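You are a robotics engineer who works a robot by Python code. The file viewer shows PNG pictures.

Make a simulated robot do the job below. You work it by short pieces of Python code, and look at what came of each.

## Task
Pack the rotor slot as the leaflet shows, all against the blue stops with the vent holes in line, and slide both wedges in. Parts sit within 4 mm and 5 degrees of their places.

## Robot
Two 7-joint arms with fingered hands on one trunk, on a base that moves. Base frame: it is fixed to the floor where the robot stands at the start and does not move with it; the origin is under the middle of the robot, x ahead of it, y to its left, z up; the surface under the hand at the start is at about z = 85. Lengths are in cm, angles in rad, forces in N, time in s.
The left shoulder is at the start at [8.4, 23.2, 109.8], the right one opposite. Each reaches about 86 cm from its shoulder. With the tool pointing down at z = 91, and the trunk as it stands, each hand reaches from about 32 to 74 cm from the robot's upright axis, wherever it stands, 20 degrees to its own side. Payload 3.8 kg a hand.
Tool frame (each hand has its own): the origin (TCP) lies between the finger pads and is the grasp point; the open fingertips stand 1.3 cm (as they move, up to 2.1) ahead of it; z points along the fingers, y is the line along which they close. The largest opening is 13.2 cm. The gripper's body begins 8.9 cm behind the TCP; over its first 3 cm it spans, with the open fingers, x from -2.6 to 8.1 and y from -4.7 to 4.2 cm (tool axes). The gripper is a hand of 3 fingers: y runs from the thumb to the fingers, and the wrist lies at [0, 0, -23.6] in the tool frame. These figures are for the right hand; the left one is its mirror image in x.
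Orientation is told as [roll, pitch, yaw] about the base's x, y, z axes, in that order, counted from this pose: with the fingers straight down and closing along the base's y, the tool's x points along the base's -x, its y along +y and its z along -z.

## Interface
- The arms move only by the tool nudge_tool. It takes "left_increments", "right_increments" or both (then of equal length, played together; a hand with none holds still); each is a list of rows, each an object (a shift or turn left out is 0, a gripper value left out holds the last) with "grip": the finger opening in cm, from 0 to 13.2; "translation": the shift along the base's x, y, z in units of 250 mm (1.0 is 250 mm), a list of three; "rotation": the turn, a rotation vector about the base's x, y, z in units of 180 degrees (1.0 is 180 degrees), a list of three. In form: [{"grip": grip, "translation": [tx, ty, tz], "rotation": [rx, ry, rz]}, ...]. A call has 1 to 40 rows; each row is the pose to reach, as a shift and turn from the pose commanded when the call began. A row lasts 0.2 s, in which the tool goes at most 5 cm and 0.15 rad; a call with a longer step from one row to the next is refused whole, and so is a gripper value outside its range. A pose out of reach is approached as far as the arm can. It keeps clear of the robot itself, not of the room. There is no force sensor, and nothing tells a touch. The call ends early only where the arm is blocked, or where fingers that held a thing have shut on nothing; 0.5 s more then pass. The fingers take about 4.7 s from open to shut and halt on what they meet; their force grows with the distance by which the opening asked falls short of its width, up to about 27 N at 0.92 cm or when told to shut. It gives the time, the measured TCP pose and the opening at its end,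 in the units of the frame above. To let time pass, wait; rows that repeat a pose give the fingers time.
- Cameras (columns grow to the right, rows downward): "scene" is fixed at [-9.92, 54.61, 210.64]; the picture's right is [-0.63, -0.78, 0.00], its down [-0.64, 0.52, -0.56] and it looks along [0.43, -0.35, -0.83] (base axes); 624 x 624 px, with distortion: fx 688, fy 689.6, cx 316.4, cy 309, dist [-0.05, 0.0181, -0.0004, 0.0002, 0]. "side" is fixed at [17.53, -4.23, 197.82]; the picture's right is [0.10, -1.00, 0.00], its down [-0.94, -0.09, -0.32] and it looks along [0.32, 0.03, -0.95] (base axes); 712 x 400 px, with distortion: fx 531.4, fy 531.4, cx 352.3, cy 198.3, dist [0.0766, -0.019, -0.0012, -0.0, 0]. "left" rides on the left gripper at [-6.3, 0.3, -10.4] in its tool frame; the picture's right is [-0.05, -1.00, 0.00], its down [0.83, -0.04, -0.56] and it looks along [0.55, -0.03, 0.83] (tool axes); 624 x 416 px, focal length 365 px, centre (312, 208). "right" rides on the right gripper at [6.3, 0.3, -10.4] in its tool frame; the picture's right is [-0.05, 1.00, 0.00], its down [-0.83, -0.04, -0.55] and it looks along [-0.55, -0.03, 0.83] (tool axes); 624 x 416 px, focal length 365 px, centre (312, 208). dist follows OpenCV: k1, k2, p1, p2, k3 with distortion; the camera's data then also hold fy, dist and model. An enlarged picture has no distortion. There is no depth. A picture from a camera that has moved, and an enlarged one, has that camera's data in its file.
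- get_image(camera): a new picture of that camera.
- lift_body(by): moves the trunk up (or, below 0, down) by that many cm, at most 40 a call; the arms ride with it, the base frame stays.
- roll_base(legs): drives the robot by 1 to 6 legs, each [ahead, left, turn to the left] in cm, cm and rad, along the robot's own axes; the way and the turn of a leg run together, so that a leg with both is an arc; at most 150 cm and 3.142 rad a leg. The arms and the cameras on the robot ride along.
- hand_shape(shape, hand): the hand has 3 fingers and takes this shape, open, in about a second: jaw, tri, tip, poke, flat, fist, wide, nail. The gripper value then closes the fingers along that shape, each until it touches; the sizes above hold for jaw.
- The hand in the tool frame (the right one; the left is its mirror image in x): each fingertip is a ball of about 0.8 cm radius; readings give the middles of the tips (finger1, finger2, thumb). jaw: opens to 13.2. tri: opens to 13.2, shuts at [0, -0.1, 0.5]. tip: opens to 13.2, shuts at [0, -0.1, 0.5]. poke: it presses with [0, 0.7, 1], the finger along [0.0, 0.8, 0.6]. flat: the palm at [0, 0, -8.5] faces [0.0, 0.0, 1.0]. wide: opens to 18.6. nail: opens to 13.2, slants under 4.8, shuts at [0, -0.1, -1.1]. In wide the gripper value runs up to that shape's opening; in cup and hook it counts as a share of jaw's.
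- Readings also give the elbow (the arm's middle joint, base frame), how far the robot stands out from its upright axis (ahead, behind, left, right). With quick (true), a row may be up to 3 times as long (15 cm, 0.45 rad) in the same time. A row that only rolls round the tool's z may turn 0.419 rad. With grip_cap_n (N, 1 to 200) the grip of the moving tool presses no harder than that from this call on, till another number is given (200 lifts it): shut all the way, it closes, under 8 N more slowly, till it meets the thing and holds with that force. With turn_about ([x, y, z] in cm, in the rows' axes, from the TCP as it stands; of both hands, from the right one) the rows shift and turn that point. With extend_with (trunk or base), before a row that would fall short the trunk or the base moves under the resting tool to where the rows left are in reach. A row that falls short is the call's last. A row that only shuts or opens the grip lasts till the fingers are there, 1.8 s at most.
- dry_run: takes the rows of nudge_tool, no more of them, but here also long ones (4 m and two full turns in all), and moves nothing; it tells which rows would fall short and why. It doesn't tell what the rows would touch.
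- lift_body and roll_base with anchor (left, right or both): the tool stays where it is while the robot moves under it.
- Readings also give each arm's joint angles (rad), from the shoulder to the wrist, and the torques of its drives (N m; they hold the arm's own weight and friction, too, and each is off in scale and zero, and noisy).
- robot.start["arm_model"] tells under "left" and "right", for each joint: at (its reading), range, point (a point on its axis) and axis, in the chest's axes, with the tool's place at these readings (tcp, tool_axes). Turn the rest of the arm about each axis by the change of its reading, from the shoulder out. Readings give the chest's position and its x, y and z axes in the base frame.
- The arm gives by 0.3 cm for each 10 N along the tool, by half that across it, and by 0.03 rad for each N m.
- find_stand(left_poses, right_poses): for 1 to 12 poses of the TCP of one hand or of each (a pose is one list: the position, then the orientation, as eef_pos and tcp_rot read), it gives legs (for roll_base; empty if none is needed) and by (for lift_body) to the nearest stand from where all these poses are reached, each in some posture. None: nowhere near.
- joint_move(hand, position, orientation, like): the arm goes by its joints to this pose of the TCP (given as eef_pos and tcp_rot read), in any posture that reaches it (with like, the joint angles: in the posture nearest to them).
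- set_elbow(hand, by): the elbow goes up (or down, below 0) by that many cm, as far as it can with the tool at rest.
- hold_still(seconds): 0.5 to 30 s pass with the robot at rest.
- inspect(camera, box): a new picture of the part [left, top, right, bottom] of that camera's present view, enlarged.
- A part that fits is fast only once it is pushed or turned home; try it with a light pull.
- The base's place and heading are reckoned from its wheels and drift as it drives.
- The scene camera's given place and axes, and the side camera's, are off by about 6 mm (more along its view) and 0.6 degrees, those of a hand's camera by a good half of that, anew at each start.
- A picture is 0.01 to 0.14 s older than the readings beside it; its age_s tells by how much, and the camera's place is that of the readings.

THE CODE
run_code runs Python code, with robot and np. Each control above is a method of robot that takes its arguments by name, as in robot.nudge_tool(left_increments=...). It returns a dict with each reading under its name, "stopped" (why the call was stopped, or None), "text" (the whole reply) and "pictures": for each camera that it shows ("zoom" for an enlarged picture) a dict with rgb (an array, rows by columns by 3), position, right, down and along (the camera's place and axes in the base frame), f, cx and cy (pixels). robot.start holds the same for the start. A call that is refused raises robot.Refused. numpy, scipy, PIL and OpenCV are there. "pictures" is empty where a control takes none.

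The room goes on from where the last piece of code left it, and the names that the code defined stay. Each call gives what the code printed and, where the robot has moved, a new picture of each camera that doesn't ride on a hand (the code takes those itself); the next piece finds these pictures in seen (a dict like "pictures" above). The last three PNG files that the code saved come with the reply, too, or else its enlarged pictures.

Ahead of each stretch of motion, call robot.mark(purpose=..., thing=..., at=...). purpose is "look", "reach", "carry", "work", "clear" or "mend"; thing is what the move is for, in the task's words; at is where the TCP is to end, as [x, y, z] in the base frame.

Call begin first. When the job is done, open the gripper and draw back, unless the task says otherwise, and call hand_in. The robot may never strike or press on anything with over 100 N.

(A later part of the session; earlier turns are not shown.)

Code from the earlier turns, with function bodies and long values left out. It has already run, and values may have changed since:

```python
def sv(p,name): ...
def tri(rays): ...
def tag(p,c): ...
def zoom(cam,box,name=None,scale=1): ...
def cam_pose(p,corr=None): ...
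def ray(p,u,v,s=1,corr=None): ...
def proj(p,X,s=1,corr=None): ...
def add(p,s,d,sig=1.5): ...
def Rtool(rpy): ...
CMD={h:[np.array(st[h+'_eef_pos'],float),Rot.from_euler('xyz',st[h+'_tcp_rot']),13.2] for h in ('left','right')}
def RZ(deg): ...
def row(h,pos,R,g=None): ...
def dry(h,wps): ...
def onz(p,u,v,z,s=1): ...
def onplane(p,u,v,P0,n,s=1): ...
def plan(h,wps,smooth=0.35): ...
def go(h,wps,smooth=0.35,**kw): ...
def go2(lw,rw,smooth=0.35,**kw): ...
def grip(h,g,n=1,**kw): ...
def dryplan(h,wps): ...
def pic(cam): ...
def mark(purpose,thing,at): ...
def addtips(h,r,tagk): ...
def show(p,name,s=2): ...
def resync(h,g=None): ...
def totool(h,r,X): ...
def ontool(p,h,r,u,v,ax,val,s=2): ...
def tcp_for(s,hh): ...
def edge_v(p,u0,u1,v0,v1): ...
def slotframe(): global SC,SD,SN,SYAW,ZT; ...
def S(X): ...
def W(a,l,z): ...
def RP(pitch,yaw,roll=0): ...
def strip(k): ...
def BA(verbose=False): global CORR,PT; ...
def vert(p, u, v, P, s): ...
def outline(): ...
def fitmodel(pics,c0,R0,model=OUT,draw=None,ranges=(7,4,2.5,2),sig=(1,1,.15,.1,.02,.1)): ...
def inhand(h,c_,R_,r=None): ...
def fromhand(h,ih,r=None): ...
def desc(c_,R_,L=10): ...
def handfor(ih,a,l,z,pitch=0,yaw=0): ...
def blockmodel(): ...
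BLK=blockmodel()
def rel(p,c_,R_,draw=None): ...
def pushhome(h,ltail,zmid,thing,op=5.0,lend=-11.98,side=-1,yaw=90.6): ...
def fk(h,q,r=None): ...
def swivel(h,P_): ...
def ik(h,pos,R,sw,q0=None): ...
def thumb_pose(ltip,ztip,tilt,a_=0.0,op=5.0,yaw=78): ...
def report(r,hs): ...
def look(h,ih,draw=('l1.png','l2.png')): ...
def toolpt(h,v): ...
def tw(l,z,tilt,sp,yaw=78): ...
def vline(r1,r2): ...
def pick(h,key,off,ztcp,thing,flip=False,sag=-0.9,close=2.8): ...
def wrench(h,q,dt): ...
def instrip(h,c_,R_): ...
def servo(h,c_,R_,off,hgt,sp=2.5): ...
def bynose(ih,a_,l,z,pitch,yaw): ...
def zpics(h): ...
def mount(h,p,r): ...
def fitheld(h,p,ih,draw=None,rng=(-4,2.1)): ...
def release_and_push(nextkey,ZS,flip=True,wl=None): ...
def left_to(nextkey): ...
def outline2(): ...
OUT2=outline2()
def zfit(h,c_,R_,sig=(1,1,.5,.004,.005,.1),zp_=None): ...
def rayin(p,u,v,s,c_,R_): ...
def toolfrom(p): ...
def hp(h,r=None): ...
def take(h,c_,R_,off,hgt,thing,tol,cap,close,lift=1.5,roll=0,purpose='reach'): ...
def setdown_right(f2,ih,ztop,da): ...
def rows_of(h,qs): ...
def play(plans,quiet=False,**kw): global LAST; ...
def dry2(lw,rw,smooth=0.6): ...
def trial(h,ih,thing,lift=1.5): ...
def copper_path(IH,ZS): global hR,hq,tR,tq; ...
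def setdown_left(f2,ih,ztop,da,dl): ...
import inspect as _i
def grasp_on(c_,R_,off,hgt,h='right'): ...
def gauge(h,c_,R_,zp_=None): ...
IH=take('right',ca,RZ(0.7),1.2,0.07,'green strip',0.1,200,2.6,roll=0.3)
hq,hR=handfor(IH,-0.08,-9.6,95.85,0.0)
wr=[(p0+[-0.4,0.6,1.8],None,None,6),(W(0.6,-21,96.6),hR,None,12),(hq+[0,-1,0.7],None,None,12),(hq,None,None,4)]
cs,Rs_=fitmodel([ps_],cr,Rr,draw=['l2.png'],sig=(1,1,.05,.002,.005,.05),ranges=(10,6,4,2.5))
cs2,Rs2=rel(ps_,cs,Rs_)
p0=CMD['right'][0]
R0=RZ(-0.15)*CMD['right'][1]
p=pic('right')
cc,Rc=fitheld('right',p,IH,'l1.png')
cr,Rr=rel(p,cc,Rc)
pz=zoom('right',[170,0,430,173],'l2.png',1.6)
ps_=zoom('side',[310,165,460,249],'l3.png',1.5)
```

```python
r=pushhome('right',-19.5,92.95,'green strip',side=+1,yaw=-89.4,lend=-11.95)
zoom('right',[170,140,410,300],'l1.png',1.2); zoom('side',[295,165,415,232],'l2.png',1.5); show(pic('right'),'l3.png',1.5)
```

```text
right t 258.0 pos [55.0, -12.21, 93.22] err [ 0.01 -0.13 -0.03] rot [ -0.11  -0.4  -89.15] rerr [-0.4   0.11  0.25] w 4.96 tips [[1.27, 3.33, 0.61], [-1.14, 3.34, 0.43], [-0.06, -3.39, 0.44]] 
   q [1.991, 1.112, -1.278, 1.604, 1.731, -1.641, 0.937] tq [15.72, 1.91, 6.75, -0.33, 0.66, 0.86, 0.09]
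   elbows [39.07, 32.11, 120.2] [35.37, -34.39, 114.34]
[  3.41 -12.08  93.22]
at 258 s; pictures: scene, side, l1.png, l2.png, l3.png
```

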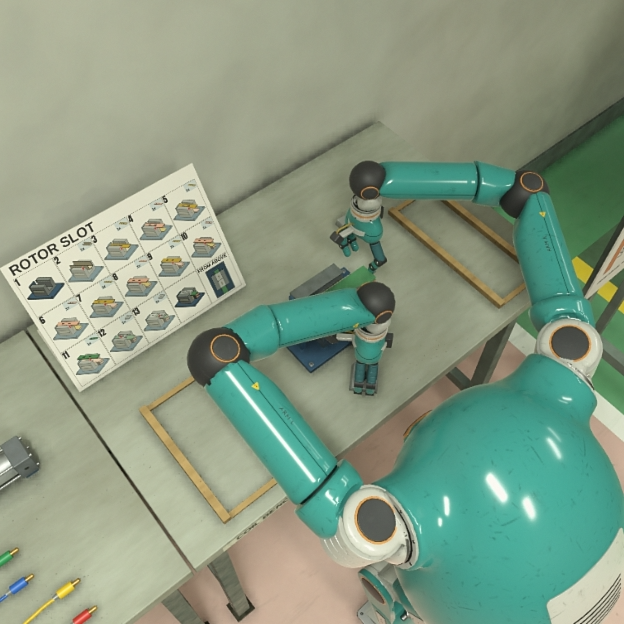

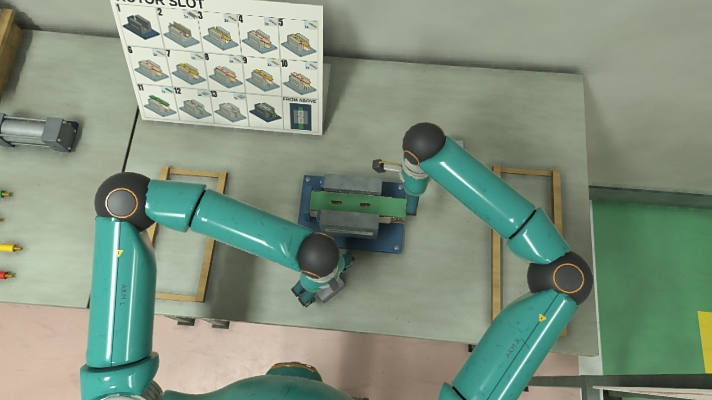

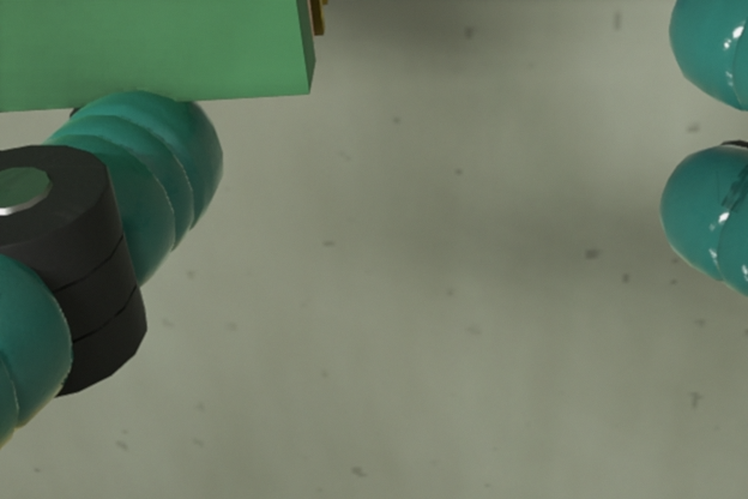

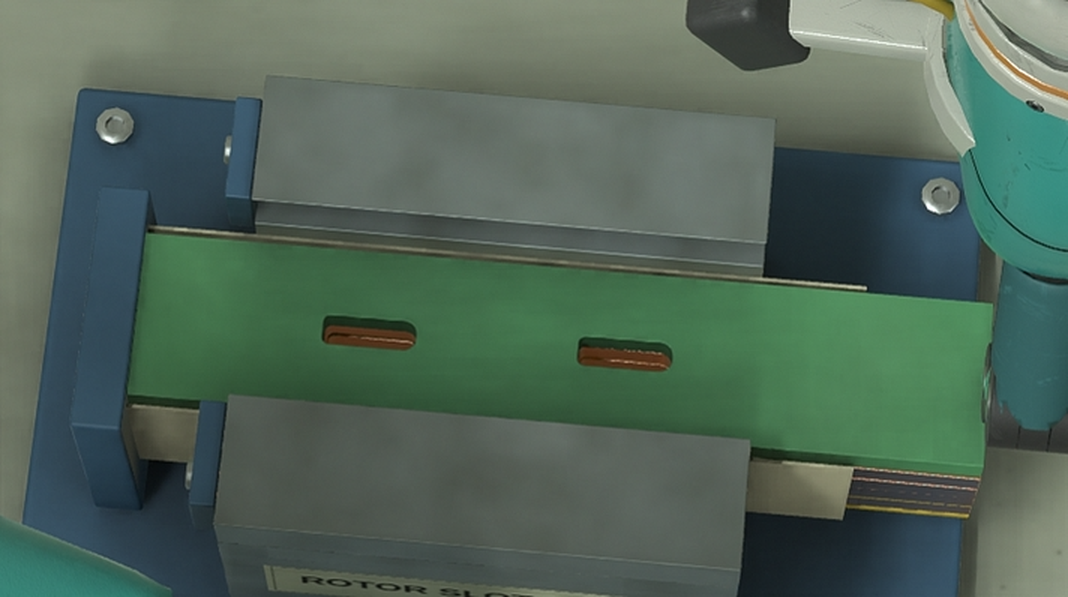

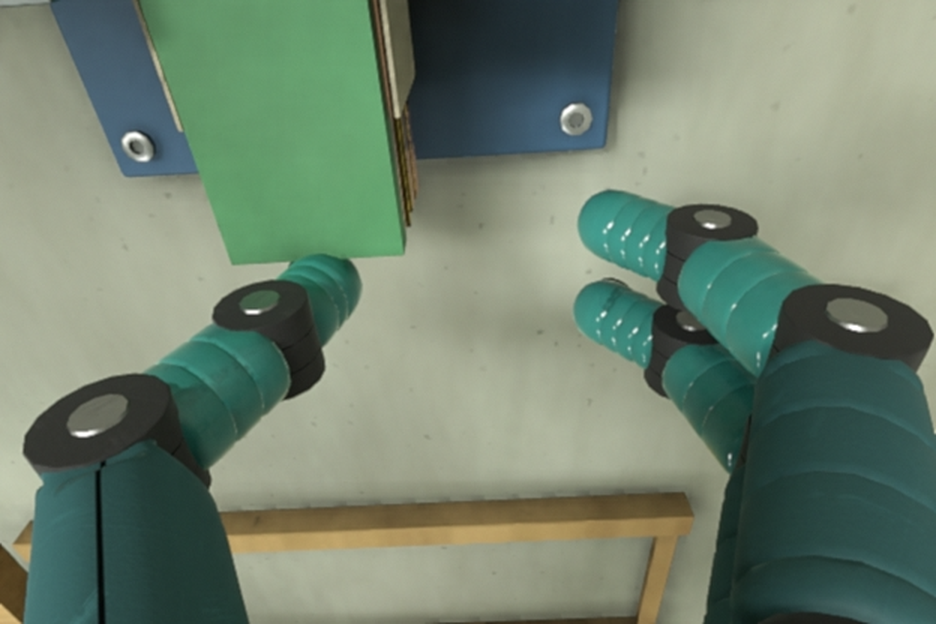

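```python
zoom('side',[175,88,325,136],'l1.png',1.8)
pw=zoom('left',[205,45,425,210],'l2.png',1.8)
zoom('right',[220,0,340,180],'l3.png',1.5)
```

```text
at 258 s; pictures: l1.png, l2.png, l3.png
```

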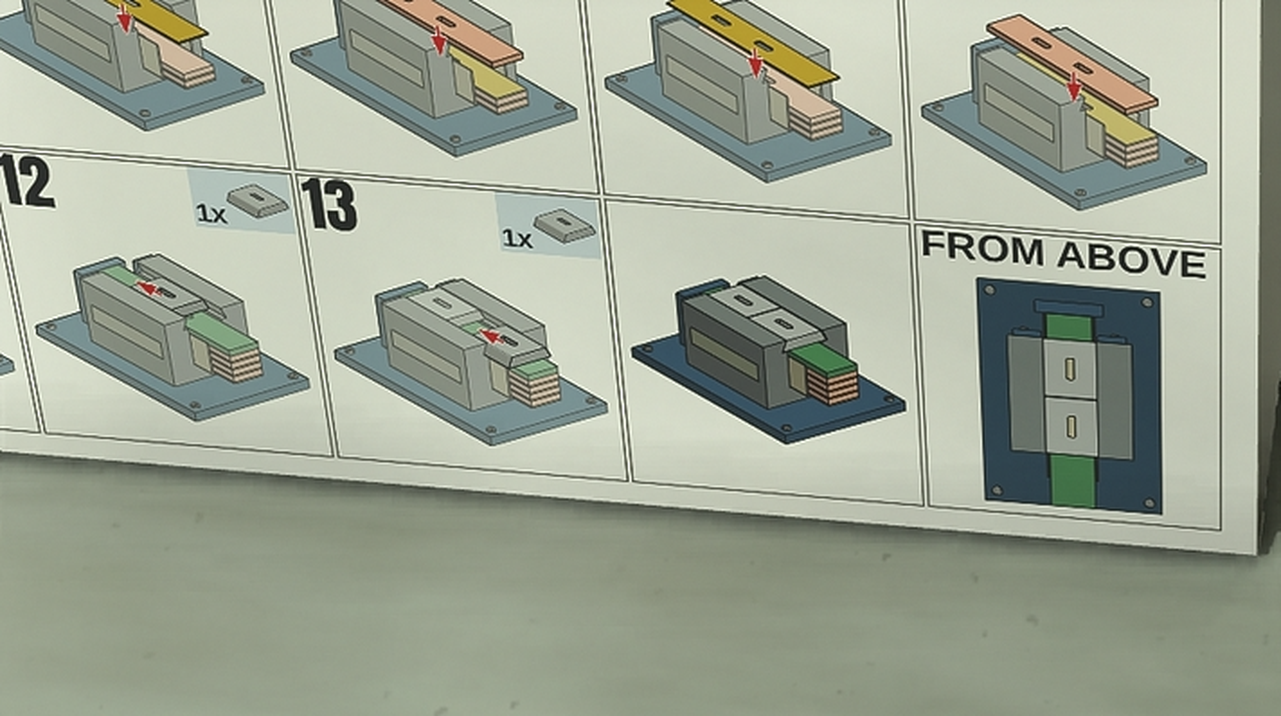

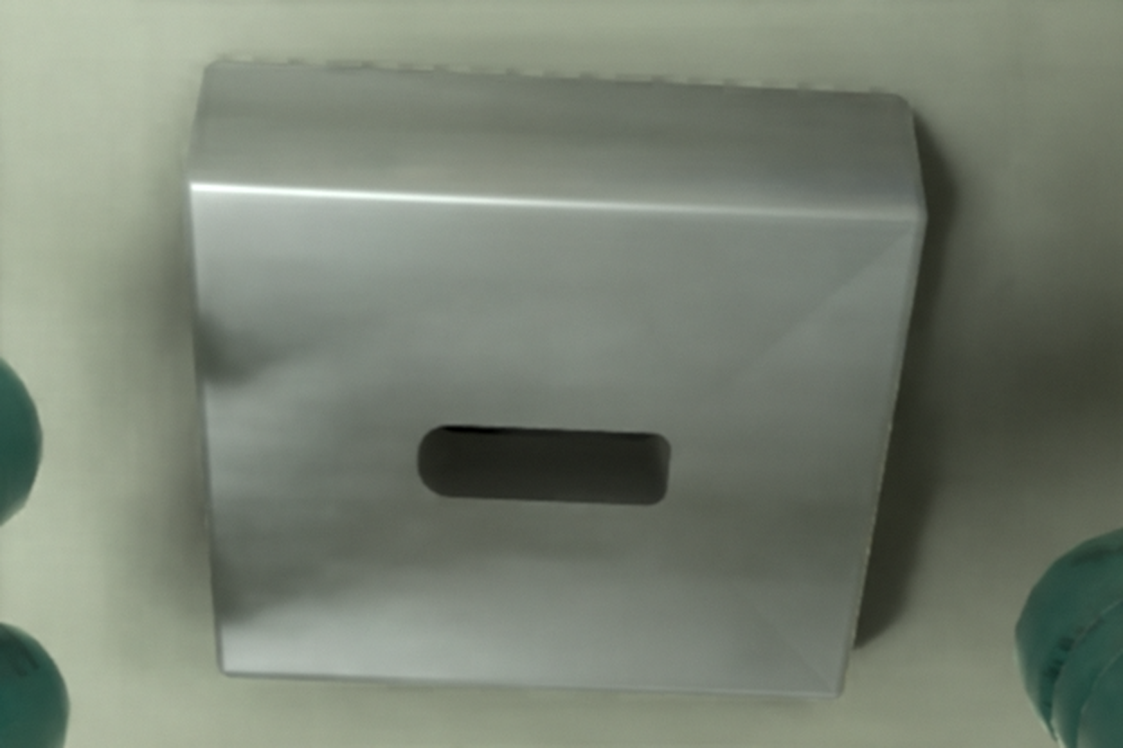

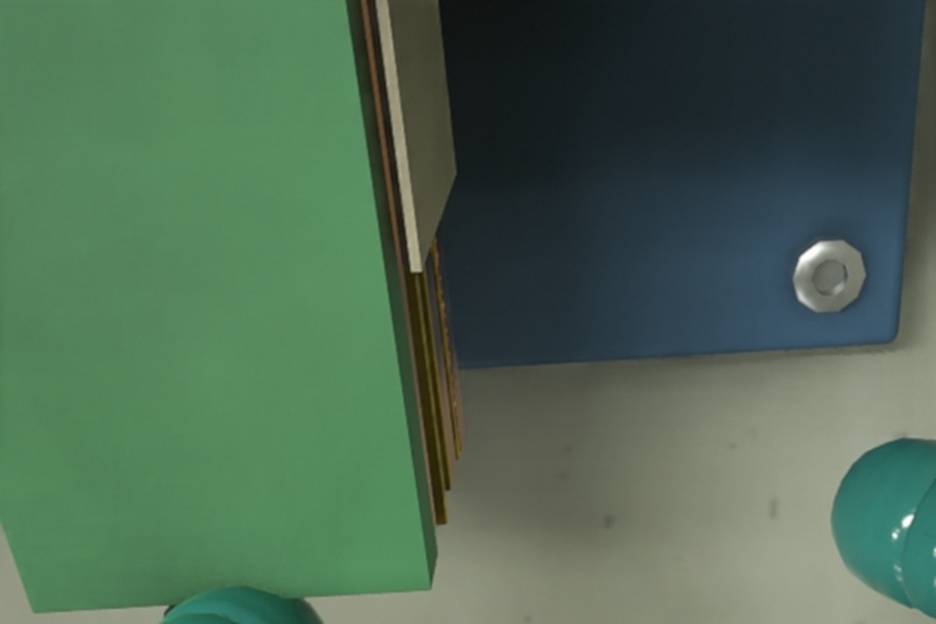

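```python
for z in (86.3,86.45):
    Q=np.array([onz(pw,u,v,z,1.8) for u,v in ((189,187),(927,217),(842,697),(220,675),(418,460),(671,468),(545,429),(545,501))])
    cen=Q[:4].mean(0); dl=Q[0]+Q[3]-Q[1]-Q[2]; dl/=np.linalg.norm(dl); dn=np.cross(dl,[0,0,1])
    B=np.array([onz(pw,u,v,z-1.25,1.8) for u,v in ((204,60),(909,94))])
    print(z,cen,np.degrees(np.arctan2(dl[1],dl[0]))); print(np.c_[(np.r_[Q,B]-cen)@dn,(np.r_[Q,B]-cen)@dl].T)
print('hole model',OUT2[0][np.abs(OUT2[0][:,0])<1][:,1].round(2).tolist()[:80], np.unique(OUT2[0][:,0].round(3))[[0,-1]])
# green position
ps_=zoom('side',[295,165,415,232]); cs,Rs_=fitmodel([ps_],W(0,-1.4,93.1),RZ(SYAW-90),sig=(1,1,.5,.002,.005,.05),ranges=(10,6,4,2.5)); desc(*rel(ps_,cs,Rs_))
# groove in the earlier zoom (block seen 0.07 low)
for nm,(u,v) in dict(topL=(137,229),topR=(889,177),ledgeL=(196,184),ledgeR=(838,140),chL=(217,166),chR=(817,123)).items():
    o,d_=ray(pz,u,v,1.6); t=((W(0,-5.91,0)-o)@SD)/(d_@SD); print(nm,S(o+t*d_))
zoom('scene',[320,250,400,310],'l1.png',1.5)
```

```text
86.3 [35.62  3.5  86.3 ] 134.4967948818221
[[ 2.26  2.26 -2.26 -2.26  0.    0.02  0.34 -0.34  2.94  2.92]
 [ 2.9  -2.94 -2.91  2.96  1.1  -1.09  0.02 -0.01  2.94 -2.92]]
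86.45 [35.67  3.55 86.45] 134.49679488182215
[[ 2.23  2.24 -2.24 -2.23  0.    0.02  0.33 -0.34  2.9   2.88]
 [ 2.86 -2.91 -2.88  2.92  1.09 -1.08  0.02 -0.01  2.91 -2.89]]
hole model [-10.0, 10.0, -10.0, 10.0, -10.0, 10.0, -10.0, 10.0, -10.0, 10.0, -10.0, 10.0, 3.4, 5.6, 3.4, 5.6, 3.4, 5.6, -2.6, -0.4, -2.6, -0.4, -2.6, -0.4] [-2.  2.]
fit n [83] inliers 50
fit n [116] inliers 107
block seen at [ 0.1   0.02 94.31] [-0.17 -0.19 -0.01]
nose [ 0.16  8.54 92.99] mid [ 0.05 -1.46 93.02] tail [ -0.07 -11.46  93.06] pitch,roll,yaw [-0.19 -0.03 -0.67]
topL [-2.36 -5.91 94.52]
topR [ 2.43 -5.91 94.5 ]
ledgeL [-2.28 -5.91 93.04]
ledgeR [ 2.37 -5.91 93.05]
chL [-2.26 -5.91 92.31]
chR [ 2.35 -5.91 92.25]
at 258 s; pictures: l1.png
```

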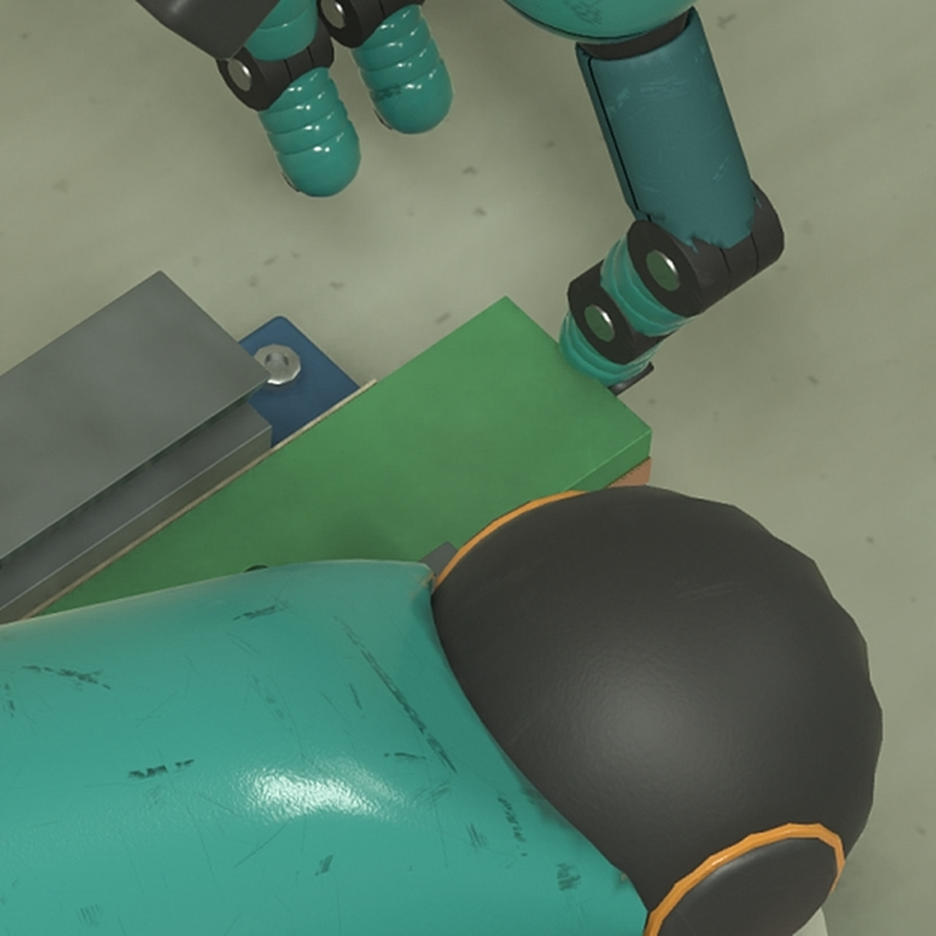

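```python
def wmodel(HL=2.935,HW=2.265):
    P=[];N=[]
    for s in (-1,1):
        for t in np.linspace(-2.6,2.6,21): P.append([s*HW,t,0]);N.append([s,0,0])
        for t in np.linspace(-2.05,2.05,21): P.append([t,s*HL,0]);N.append([0,s,0])
        for t in np.linspace(-.7,.7,9): P.append([s*.345,t,0]);N.append([s,0,0])
        for t in (-.06,0,.06): P.append([t,s*1.1,0]);N.append([0,s,0])
    return np.array(P,float),np.array(N,float)
WM=wmodel()
def wfit(h,c_,R_,sig=(1,1,.5,.01,.01,.1),draw='l1.png',box=[140,40,490,273]):
    p=zoom(h,box); c_,R_=fitmodel([p],c_,R_,WM,draw=[draw] if draw else None,sig=sig,ranges=(14,8,4,3)); q,R=toolfrom(p)
    t=R_.inv().apply(q-c_); a_=(R_.inv()*R).as_rotvec(degrees=True); print('wedge',c_,R_.as_euler('xyz',degrees=True),'tcp in wedge',t,a_)
    return c_,R_,t,a_
cv_,Rv,t,a_=wfit('left',np.array([35.62,3.5,86.3]),RZ(44.5))
yv=Rv.as_euler('xyz',degrees=True)[2]
gv=CMD['left'][0]-Rv.apply(t)+[0,0,0.2]; print(gv)
wl=[(gv+[0,0,1.5],yv+0.1,7.0,3),(gv,None,None,2.5)]
p0=CMD['right'][0]
wr=[(p0+[0.3,-2,0.3],None,None,8),((68.2,-21.5,92.3),-90.7,7.2,14),((68.25,-21.55,89.3),None,None,8)]
assert dry2(wl,wr,0.4)
mark('reach','wedge',gv)
r=go2(wl,wr,smooth=0.4); r0=r
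cv_,Rv,t,a_=wfit('left',cv_,Rv)
cw_,Rw,tw_,aw_=wfit('right',np.array([68.3,-21.5,86.45]),RZ(-90.7),draw='l2.png')
```

```text
fit n [102] inliers 81
wedge [35.62  3.48 86.25] [-0.72  0.07 44.24] tcp in wedge [-0.07  0.09  2.89] [ 0.55  0.11 -0.28]
[35.53  3.36 86.61]
11 ['every row is in reach']
left t 260.8 pos [35.5, 3.36, 86.52] err [-0.03  0.   -0.09] rot [-0.23  0.11 44.4 ] rerr [-0.24 -0.08  0.07] w 6.94 tips [[-1.18, 4.17, 0.5], [1.24, 4.26, 0.49], [-0.04, -4.4, 0.31]] 
   q [2.265, 0.658, -1.585, 2.04, -1.384, 1.262, 1.019] tq [10.76, 6.19, 4.8, -1.51, 0.08, 0.02, 0.01]
right t 260.8 pos [68.28, -21.6, 89.21] err [ 0.03 -0.05 -0.09] rot [ -0.34  -0.11 -90.87] rerr [-0.11  0.35 -0.17] w 7.14 tips [[1.22, 4.3, 0.59], [-1.22, 4.27, 0.47], [0.11, -4.59, 0.38]] 
   q [1.95, 0.855, -1.285, 0.73, 1.607, -1.628, 0.323] tq [18.17, 5.9, 3.94, -0.11, -0.02, 0.05, 0.0]
   elbows [39.77, 32.01, 118.57] [39.39, -27.65, 111.13]
fit n [102] inliers 91
wedge [35.66  3.36 86.48] [-0.28  0.02 44.16] tcp in wedge [-0.05  0.02  0.04] [-0.02  0.06  0.28]
fit n [106] inliers 90
wedge [ 68.32 -21.37  86.42] [  0.74  -0.09 -90.26] tcp in wedge [0.03 0.04 2.68] [-0.89  0.09 -0.55]
at 261 s; pictures: scene, side, l1.png, l2.png
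```

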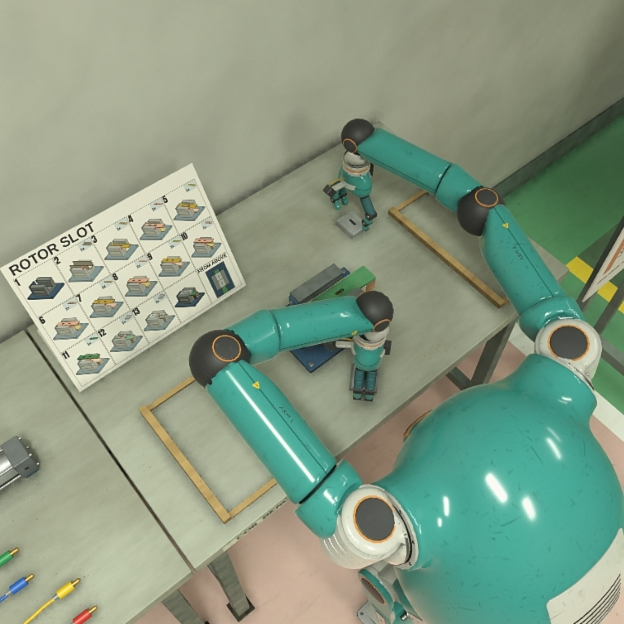

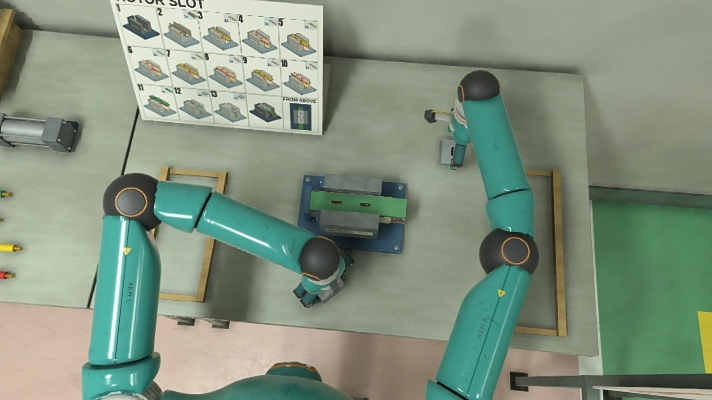

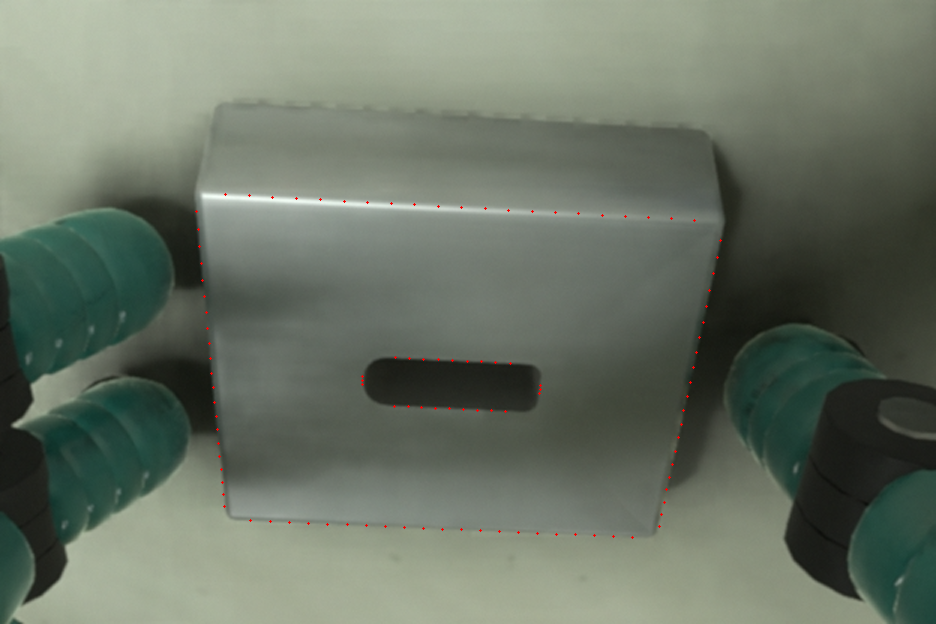

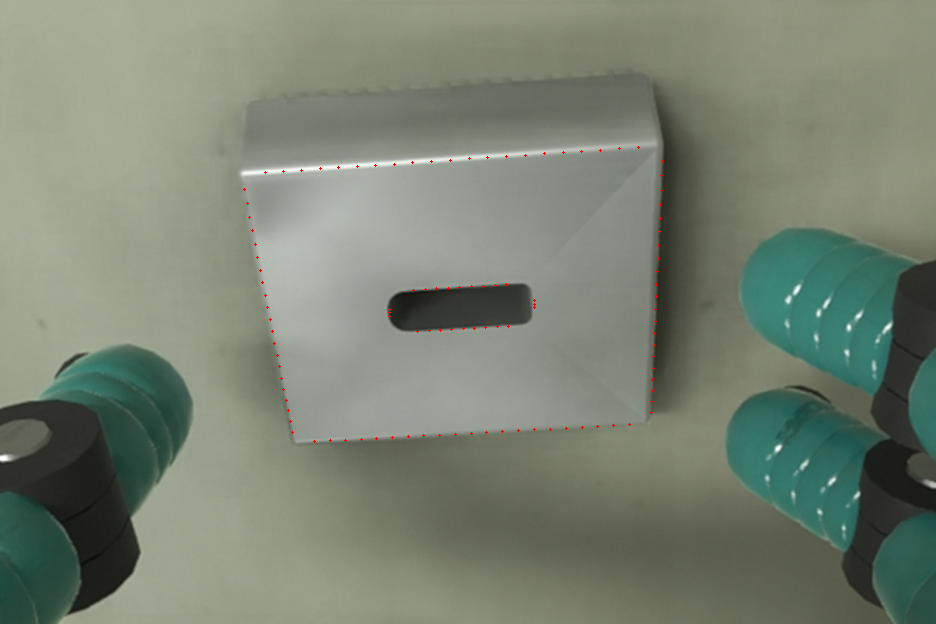

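```python
r=grip('left',4.7,2,grip_cap_n=200)
cv_,Rv,t,a_=wfit('left',cv_,Rv,sig=(1,1,.5,.03,.03,.1))
assert 5.3<r['left_gripper_width']<5.95
mark('carry','wedge',W(0,-9.4,94.5))
IH=inhand('left',cv_,Rv)
r=go('left',[(CMD['left'][0]+[0,0,1.5],None,None,4)],smooth=0.35)
cv_,Rv,t,a_=wfit('left',*fromhand('left',IH),sig=(1,1,.5,.03,.03,.1)); IH=inhand('left',cv_,Rv)
print(IH[0],IH[1].as_rotvec(degrees=True)); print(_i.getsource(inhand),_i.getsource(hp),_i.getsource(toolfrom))
zoom('side',[295,165,415,232],'l2.png',1.5)
```

```text
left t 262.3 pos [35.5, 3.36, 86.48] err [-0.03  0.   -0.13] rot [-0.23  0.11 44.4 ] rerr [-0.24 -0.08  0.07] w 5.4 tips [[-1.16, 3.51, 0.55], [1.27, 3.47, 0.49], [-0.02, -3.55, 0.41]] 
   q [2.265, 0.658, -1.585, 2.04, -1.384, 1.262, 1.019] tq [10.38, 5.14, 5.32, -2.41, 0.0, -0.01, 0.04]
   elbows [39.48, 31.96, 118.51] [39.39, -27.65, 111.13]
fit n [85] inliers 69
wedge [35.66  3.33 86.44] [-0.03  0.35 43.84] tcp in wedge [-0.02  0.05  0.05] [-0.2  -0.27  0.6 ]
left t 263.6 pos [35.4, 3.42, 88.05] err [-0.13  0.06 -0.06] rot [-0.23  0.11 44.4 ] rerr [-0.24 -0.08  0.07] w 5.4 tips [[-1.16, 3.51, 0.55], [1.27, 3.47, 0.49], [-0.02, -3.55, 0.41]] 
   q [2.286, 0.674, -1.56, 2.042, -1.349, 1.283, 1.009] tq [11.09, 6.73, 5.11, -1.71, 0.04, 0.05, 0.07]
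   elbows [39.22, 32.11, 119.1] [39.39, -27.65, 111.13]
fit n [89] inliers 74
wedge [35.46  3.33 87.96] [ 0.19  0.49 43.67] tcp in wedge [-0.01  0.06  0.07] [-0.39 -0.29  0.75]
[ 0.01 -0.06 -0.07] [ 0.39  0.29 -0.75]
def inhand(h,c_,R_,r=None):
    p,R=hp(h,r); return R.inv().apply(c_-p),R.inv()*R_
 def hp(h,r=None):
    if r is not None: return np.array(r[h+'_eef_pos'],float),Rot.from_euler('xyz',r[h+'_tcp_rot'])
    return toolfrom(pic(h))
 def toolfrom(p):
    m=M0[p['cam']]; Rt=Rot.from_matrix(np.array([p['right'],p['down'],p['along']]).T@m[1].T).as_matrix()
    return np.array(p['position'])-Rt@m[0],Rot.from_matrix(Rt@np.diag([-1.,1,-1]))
at 264 s; pictures: scene, side, l1.png, l2.png
```

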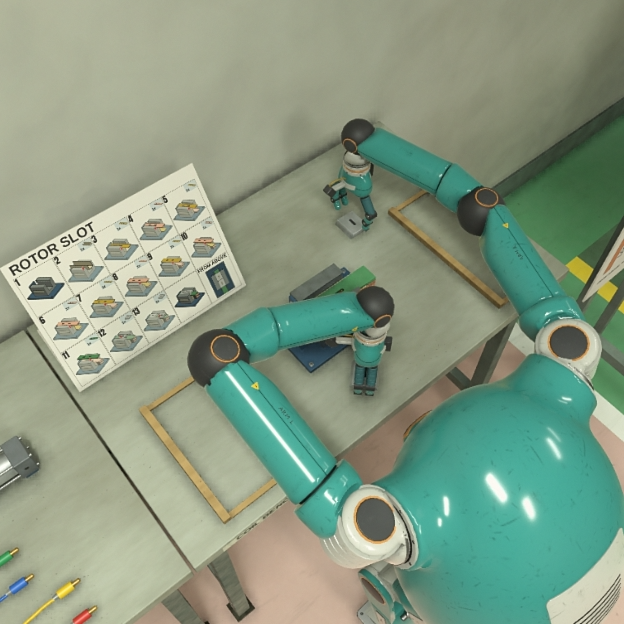

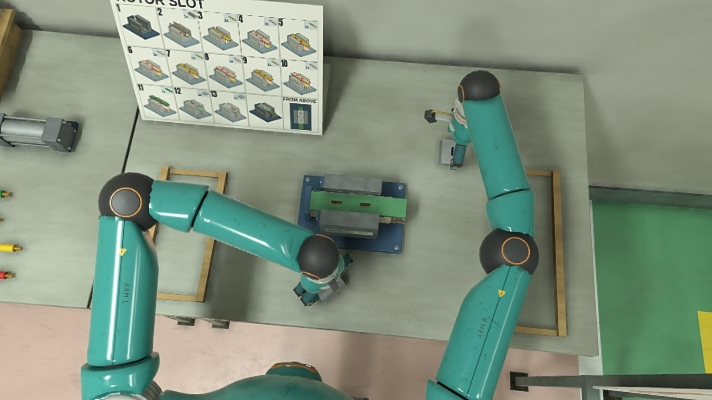

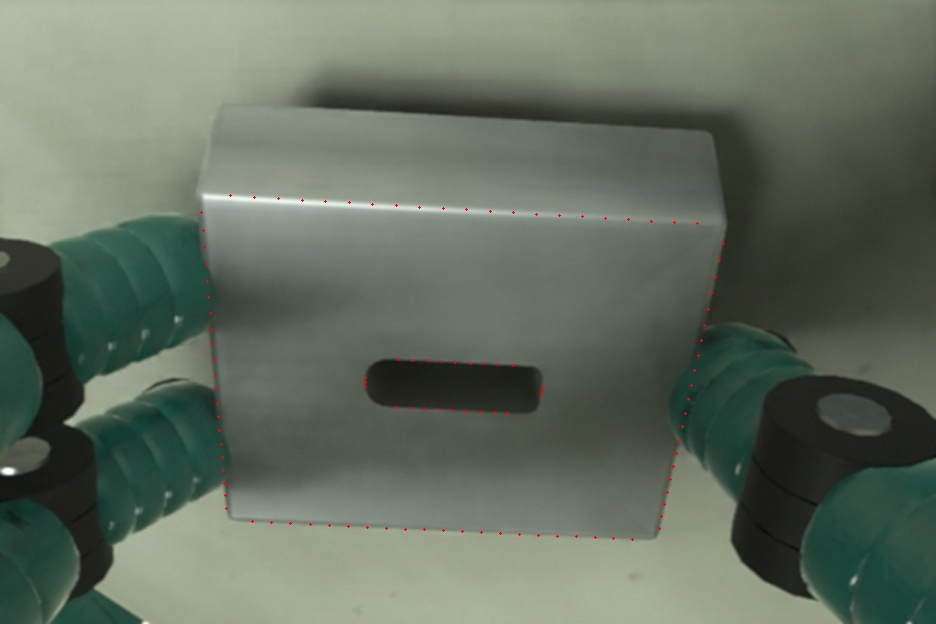

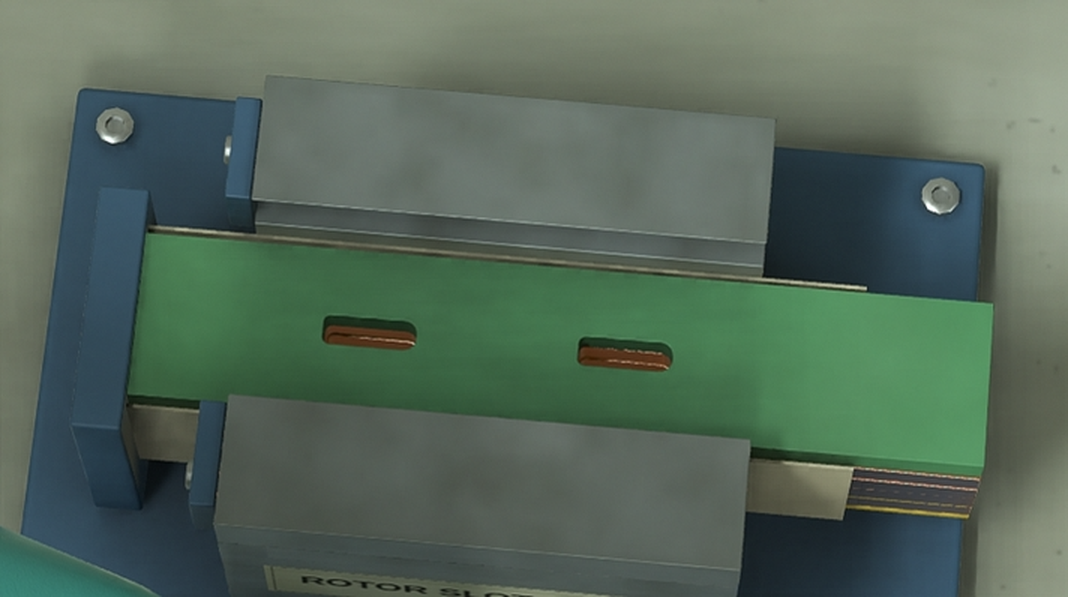

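```python
p0=CMD['left'][0]; hq=W(0.0,-9.65,95.15)
wl=[((37.3,1.7,97.2),30,None,12),(hq+[-0.6,0.1,2.0],1.25,None,13),(hq+[0,0,1.2],None,None,4),(hq,None,None,2.5)]
assert dry2(wl+[(W(0,-9.4,94.5),None,None,5),(W(0,3.4,94.5),None,None,8)],None,0.5)
mark('carry','wedge',W(0,-9.4,94.5))
r=go('left',wl,smooth=0.5)
def wlook(h,ih):
    c_,R_,t,a_=wfit(h,*fromhand(h,ih),sig=(.3,.3,.3,.01,.01,.05),draw=None)
    p=pic(h); cr,Rr=rel(p,c_,R_,'l1.png'); desc(cr,Rr,2.935)
    ps=zoom('side',[335,168,425,232]); cs,Rs_=fitmodel([ps],cr,Rr,WM,draw=['l2.png'],sig=(1,1,.02,.002,.002,.05),ranges=(8,5,3)); cs,Rs_=rel(ps,cs,Rs_); desc(cs,Rs_,2.935)
    return cr,Rr,p,ps
cr,Rr,p,ps=wlook('left',IH)
```

```text
26 ['every row is in reach']
left t 267.1 pos [51.5, -9.84, 95.21] err [-0.06 -0.02  0.06] rot [-0.23  0.    1.2 ] rerr [-0.23 -0.   -0.05] w 5.4 tips [[-1.16, 3.51, 0.55], [1.27, 3.47, 0.49], [-0.02, -3.55, 0.41]] 
   q [2.334, 0.173, -1.429, 0.836, -1.274, 1.606, -0.387] tq [13.34, 10.22, 3.86, -1.68, 0.05, -0.05, 0.05]
   elbows [37.04, 16.38, 117.05] [38.97, -28.03, 111.51]
fit n [83] inliers 73
wedge [51.49 -9.96 95.14] [-0.53 -0.18  1.17] tcp in wedge [0.03 0.07 0.15] [0.21 0.27 0.19]
fit n [35] inliers 40
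block seen at [-0.14  0.02 94.55] [-0.04  0.04 -0.13]
nose [ 0.03 -6.87 95.16] mid [ 0.04 -9.8  95.19] tail [  0.06 -12.74  95.22] pitch,roll,yaw [-0.57 -0.14  0.3 ]
fit n [52] inliers 35
fit n [56] inliers 59
block seen at [-0.17  0.03 95.3 ] [-0.06  0.02 -0.02]
nose [ 0.29 -6.83 94.47] mid [ 0.22 -9.76 94.5 ] tail [  0.16 -12.69  94.53] pitch,roll,yaw [-0.6  -0.15 -1.28]
at 267 s; pictures: scene, side, l1.png, l2.png
```

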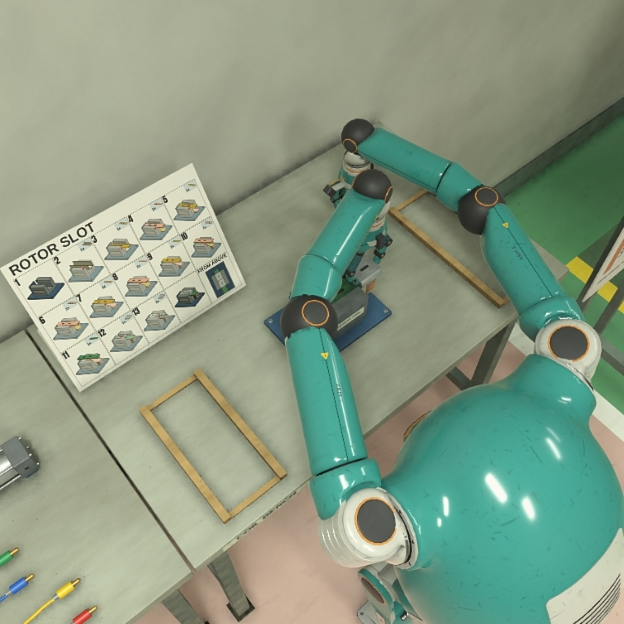

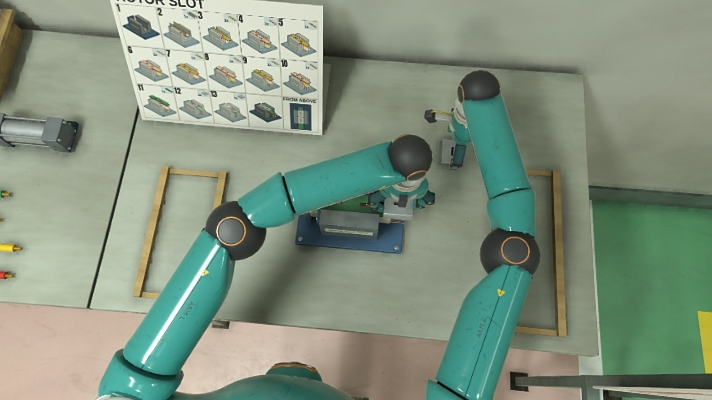

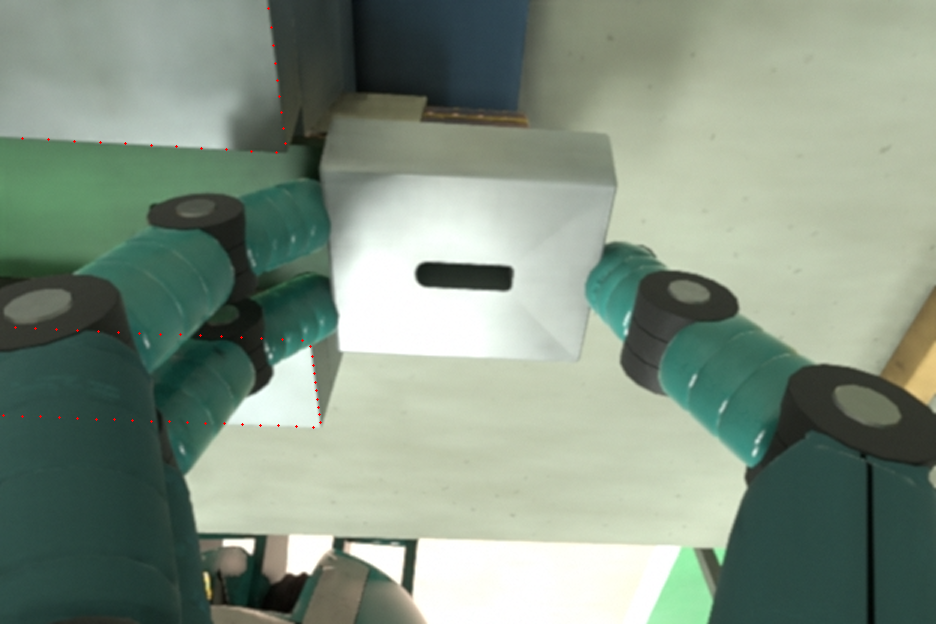

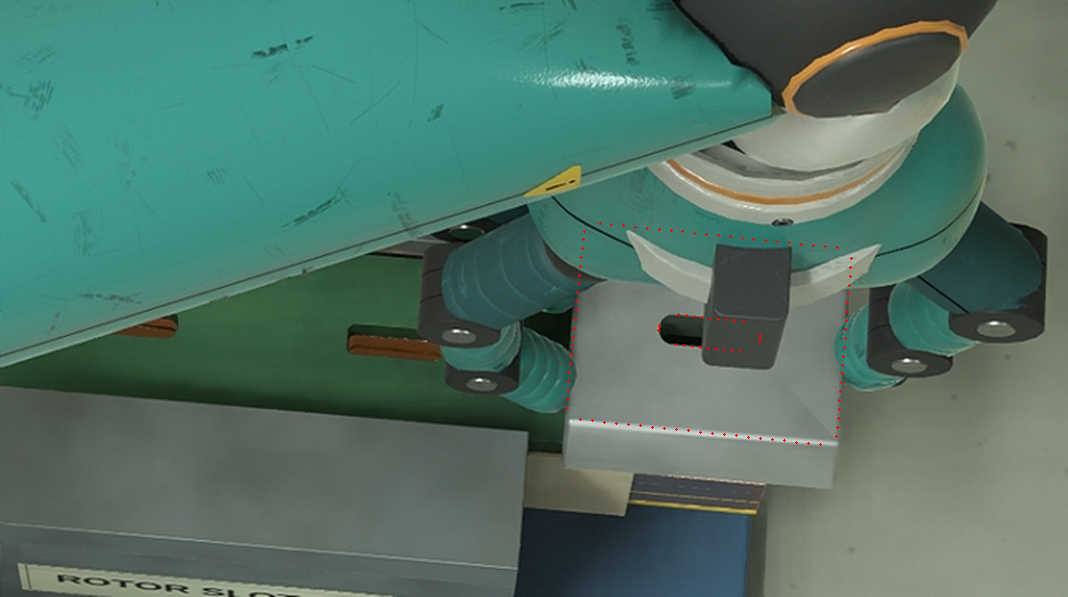

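```python
def sub(m,f): k=np.array([f(p_,n_) for p_,n_ in zip(*m)]); return m[0][k],m[1][k]
def bmodel():
    P=[];N=[]
    for a_ in (-5.5,-2.4,2.4,5.5):
        for t in np.arange(-5.8,5.9,0.3): P.append([a_,t,0]);N.append([1,0,0])
    for s in (-1,1):
        for t in np.arange(2.6,5.4,0.25): P.append([s*t,-6,0]);N.append([0,-1,0])
    return np.array(P,float),np.array(N,float)
BM=bmodel()
def relm(p,c_,R_,m,sig,draw=None):
    cb_,Rb_=fitmodel(p,SC.copy(),RZ(SYAW-90),m,draw=draw,sig=sig,ranges=(12,6,3,2))
    Rd=RZ(SYAW-90)*Rb_.inv(); print('block seen at',S(cb_),np.degrees(Rd.as_rotvec()))
    return SC+Rd.apply(c_-cb_),Rd*R_
def bot(s): return np.array([[s*2.92,t,-1.22] for t in np.linspace(-2.6,2.6,21)]),np.array([[s,0,0.]]*21)
def cat(*ms): return np.concatenate([m[0] for m in ms]),np.concatenate([m[1] for m in ms])
def wlook(h,ih):
    p=zoom(h,[140,40,490,273]); pb=[zoom(h,[0,0,312,208]),zoom(h,[0,150,312,358])] 
    c_,R_=fitmodel([p],*fromhand(h,ih),cat(sub(WM,lambda p_,n_:p_[0]<2.2),bot(1)),draw=['l1.png'],sig=(.3,.3,.3,.01,.01,.05),ranges=(14,8,4,3))
    cr,Rr=relm(pb,c_,R_,sub(BM,lambda p_,n_:p_[0]>0 or p_[1]<-4),(.3,.3,.2,.003,.003,.01),[None,'l3.png']); desc(cr,Rr,2.935)
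    ps=zoom('side',[335,168,425,232])
    cs,Rs_=fitmodel([ps],cr,Rr,cat(sub(WM,lambda p_,n_:-2.2<p_[0]<0.5),bot(-1)),draw=['l2.png'],sig=(1,1,.002,.0002,.0002,.05),ranges=(10,5,3))
    cs,Rs_=relm([ps],cs,Rs_,sub(BM,lambda p_,n_:p_[0]<0),(.3,.3,.002,.0003,.0003,.01)); desc(cs,Rs_,2.935)
    return cr,Rr,cs,Rs_
cr,Rr,cs,Rs_=wlook('left',IH)
```

```text
fit n [79] inliers 70
fit n [27, 19] inliers 50
block seen at [-0.12  0.02 94.55] [ 0.05  0.06 -0.15]
nose [ 0.09 -6.83 95.26] mid [ 0.11 -9.76 95.29] tail [  0.12 -12.7   95.32] pitch,roll,yaw [-0.6  -0.67  0.34]
fit n [46] inliers 33
fit n [86] inliers 92
block seen at [ 0.04  0.02 94.59] [-0.    0.01 -0.  ]
nose [-0.04 -6.76 95.26] mid [-0.04 -9.69 95.29] tail [ -0.03 -12.63  95.32] pitch,roll,yaw [-0.6  -0.66  0.15]
at 267 s; pictures: l1.png, l3.png, l2.png
```

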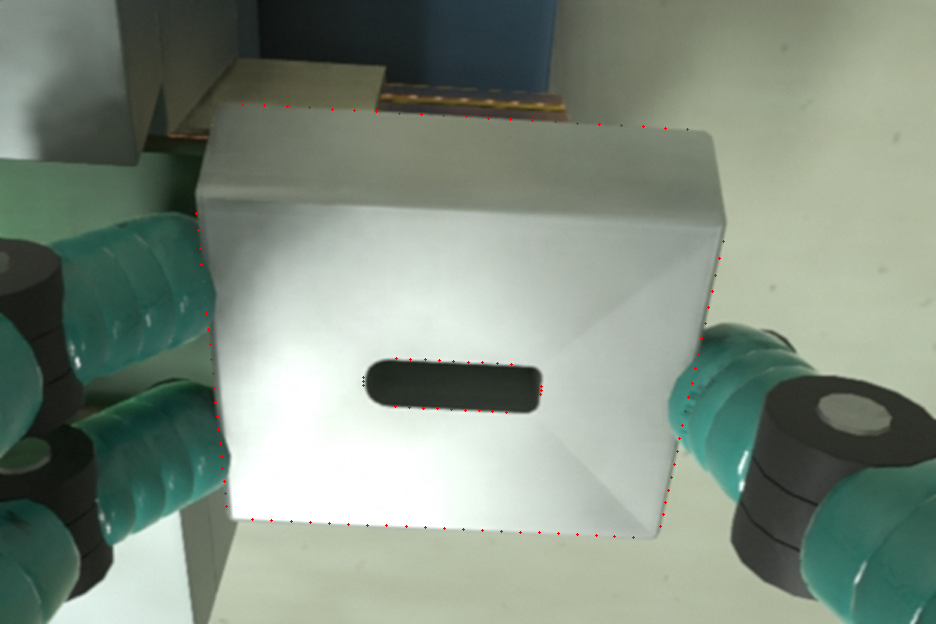

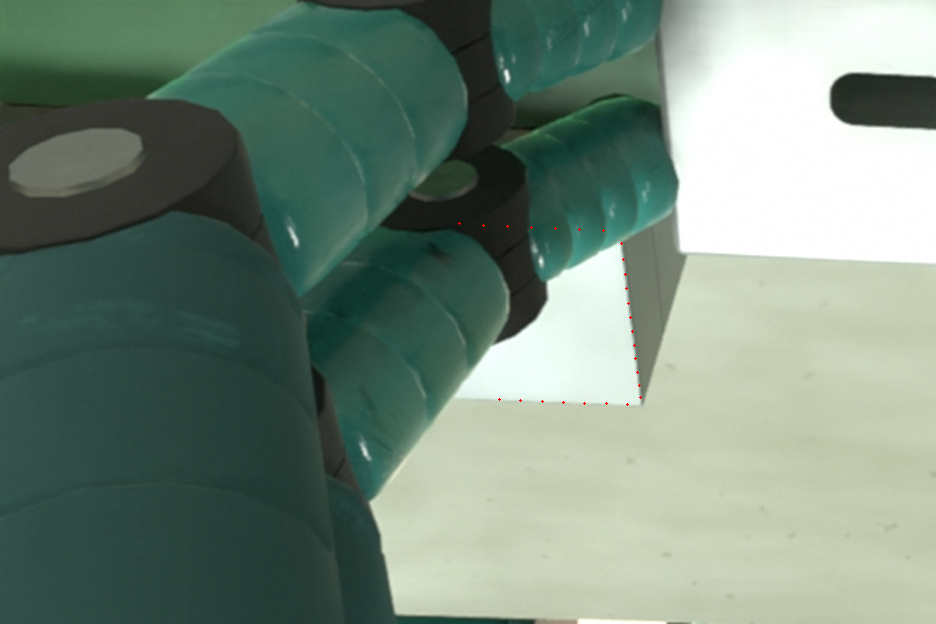

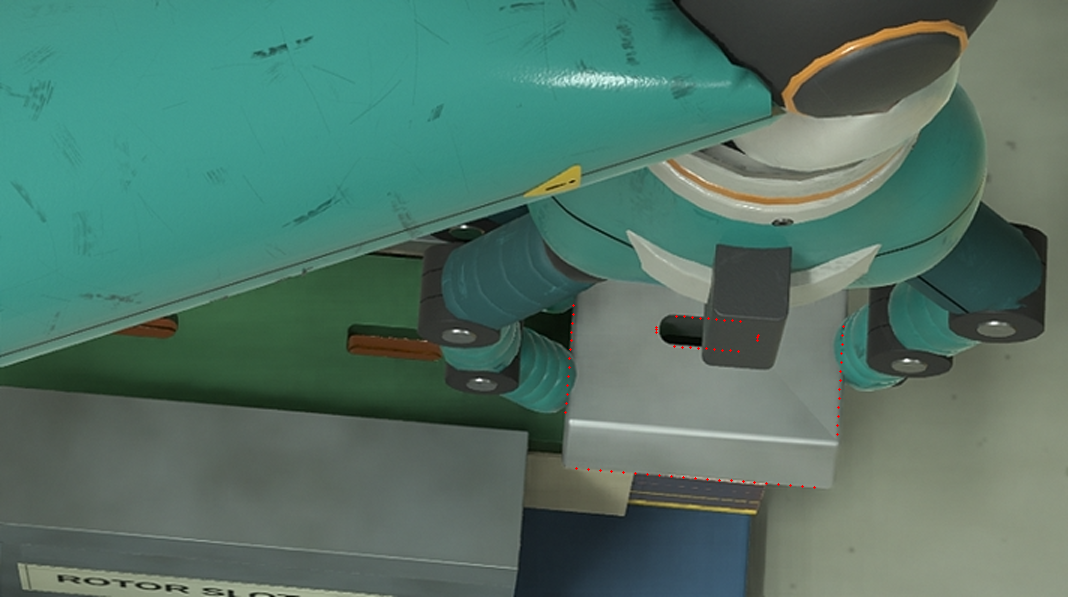

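```python
p0=CMD['left'][0]; R0=RP(0.6,1.05)
r=go('left',[(p0+0.45*SD+[0,0,-0.7],R0,None,2)],smooth=0.3)
cr,Rr,cs,Rs_=wlook('left',IH)
dz=(S(cr)[0]-S(cs)[0])/0.93; print('a',S(cs)[0]+0.33*dz,'z',cr[2]-dz)
zoom('scene',[335,255,395,305],'l3.png',1.3)
```

```text
left t 268.2 pos [51.41, -9.39, 94.4] err [-0.14 -0.02 -0.05] rot [0.34 0.11 0.8 ] rerr [-0.26  0.11 -0.25] w 5.4 tips [[-1.16, 3.51, 0.55], [1.27, 3.47, 0.49], [-0.02, -3.55, 0.41]] 
   q [2.321, 0.187, -1.436, 0.871, -1.281, 1.599, -0.382] tq [13.41, 9.64, 3.59, -2.24, -0.04, -0.07, 0.05]
   elbows [37.61, 16.75, 116.39] [38.97, -28.03, 111.51]
fit n [77] inliers 69
fit n [29, 22] inliers 53
block seen at [-0.08  0.14 94.32] [ 0.06 -0.01 -0.06]
nose [ 0.02 -6.27 94.49] mid [ 0.02 -9.21 94.5 ] tail [  0.02 -12.14  94.51] pitch,roll,yaw [-0.17 -0.91 -0.05]
fit n [45] inliers 37
fit n [85] inliers 91
block seen at [ 0.04  0.01 94.59] [-0.    0.01  0.01]
nose [-0.11 -6.2  94.49] mid [-0.13 -9.13 94.5 ] tail [ -0.15 -12.07  94.5 ] pitch,roll,yaw [-0.16 -0.9  -0.39]
a -0.07741325533229682 z 94.33402008915131
at 268 s; pictures: scene, side, l1.png, l2.png, l3.png
```

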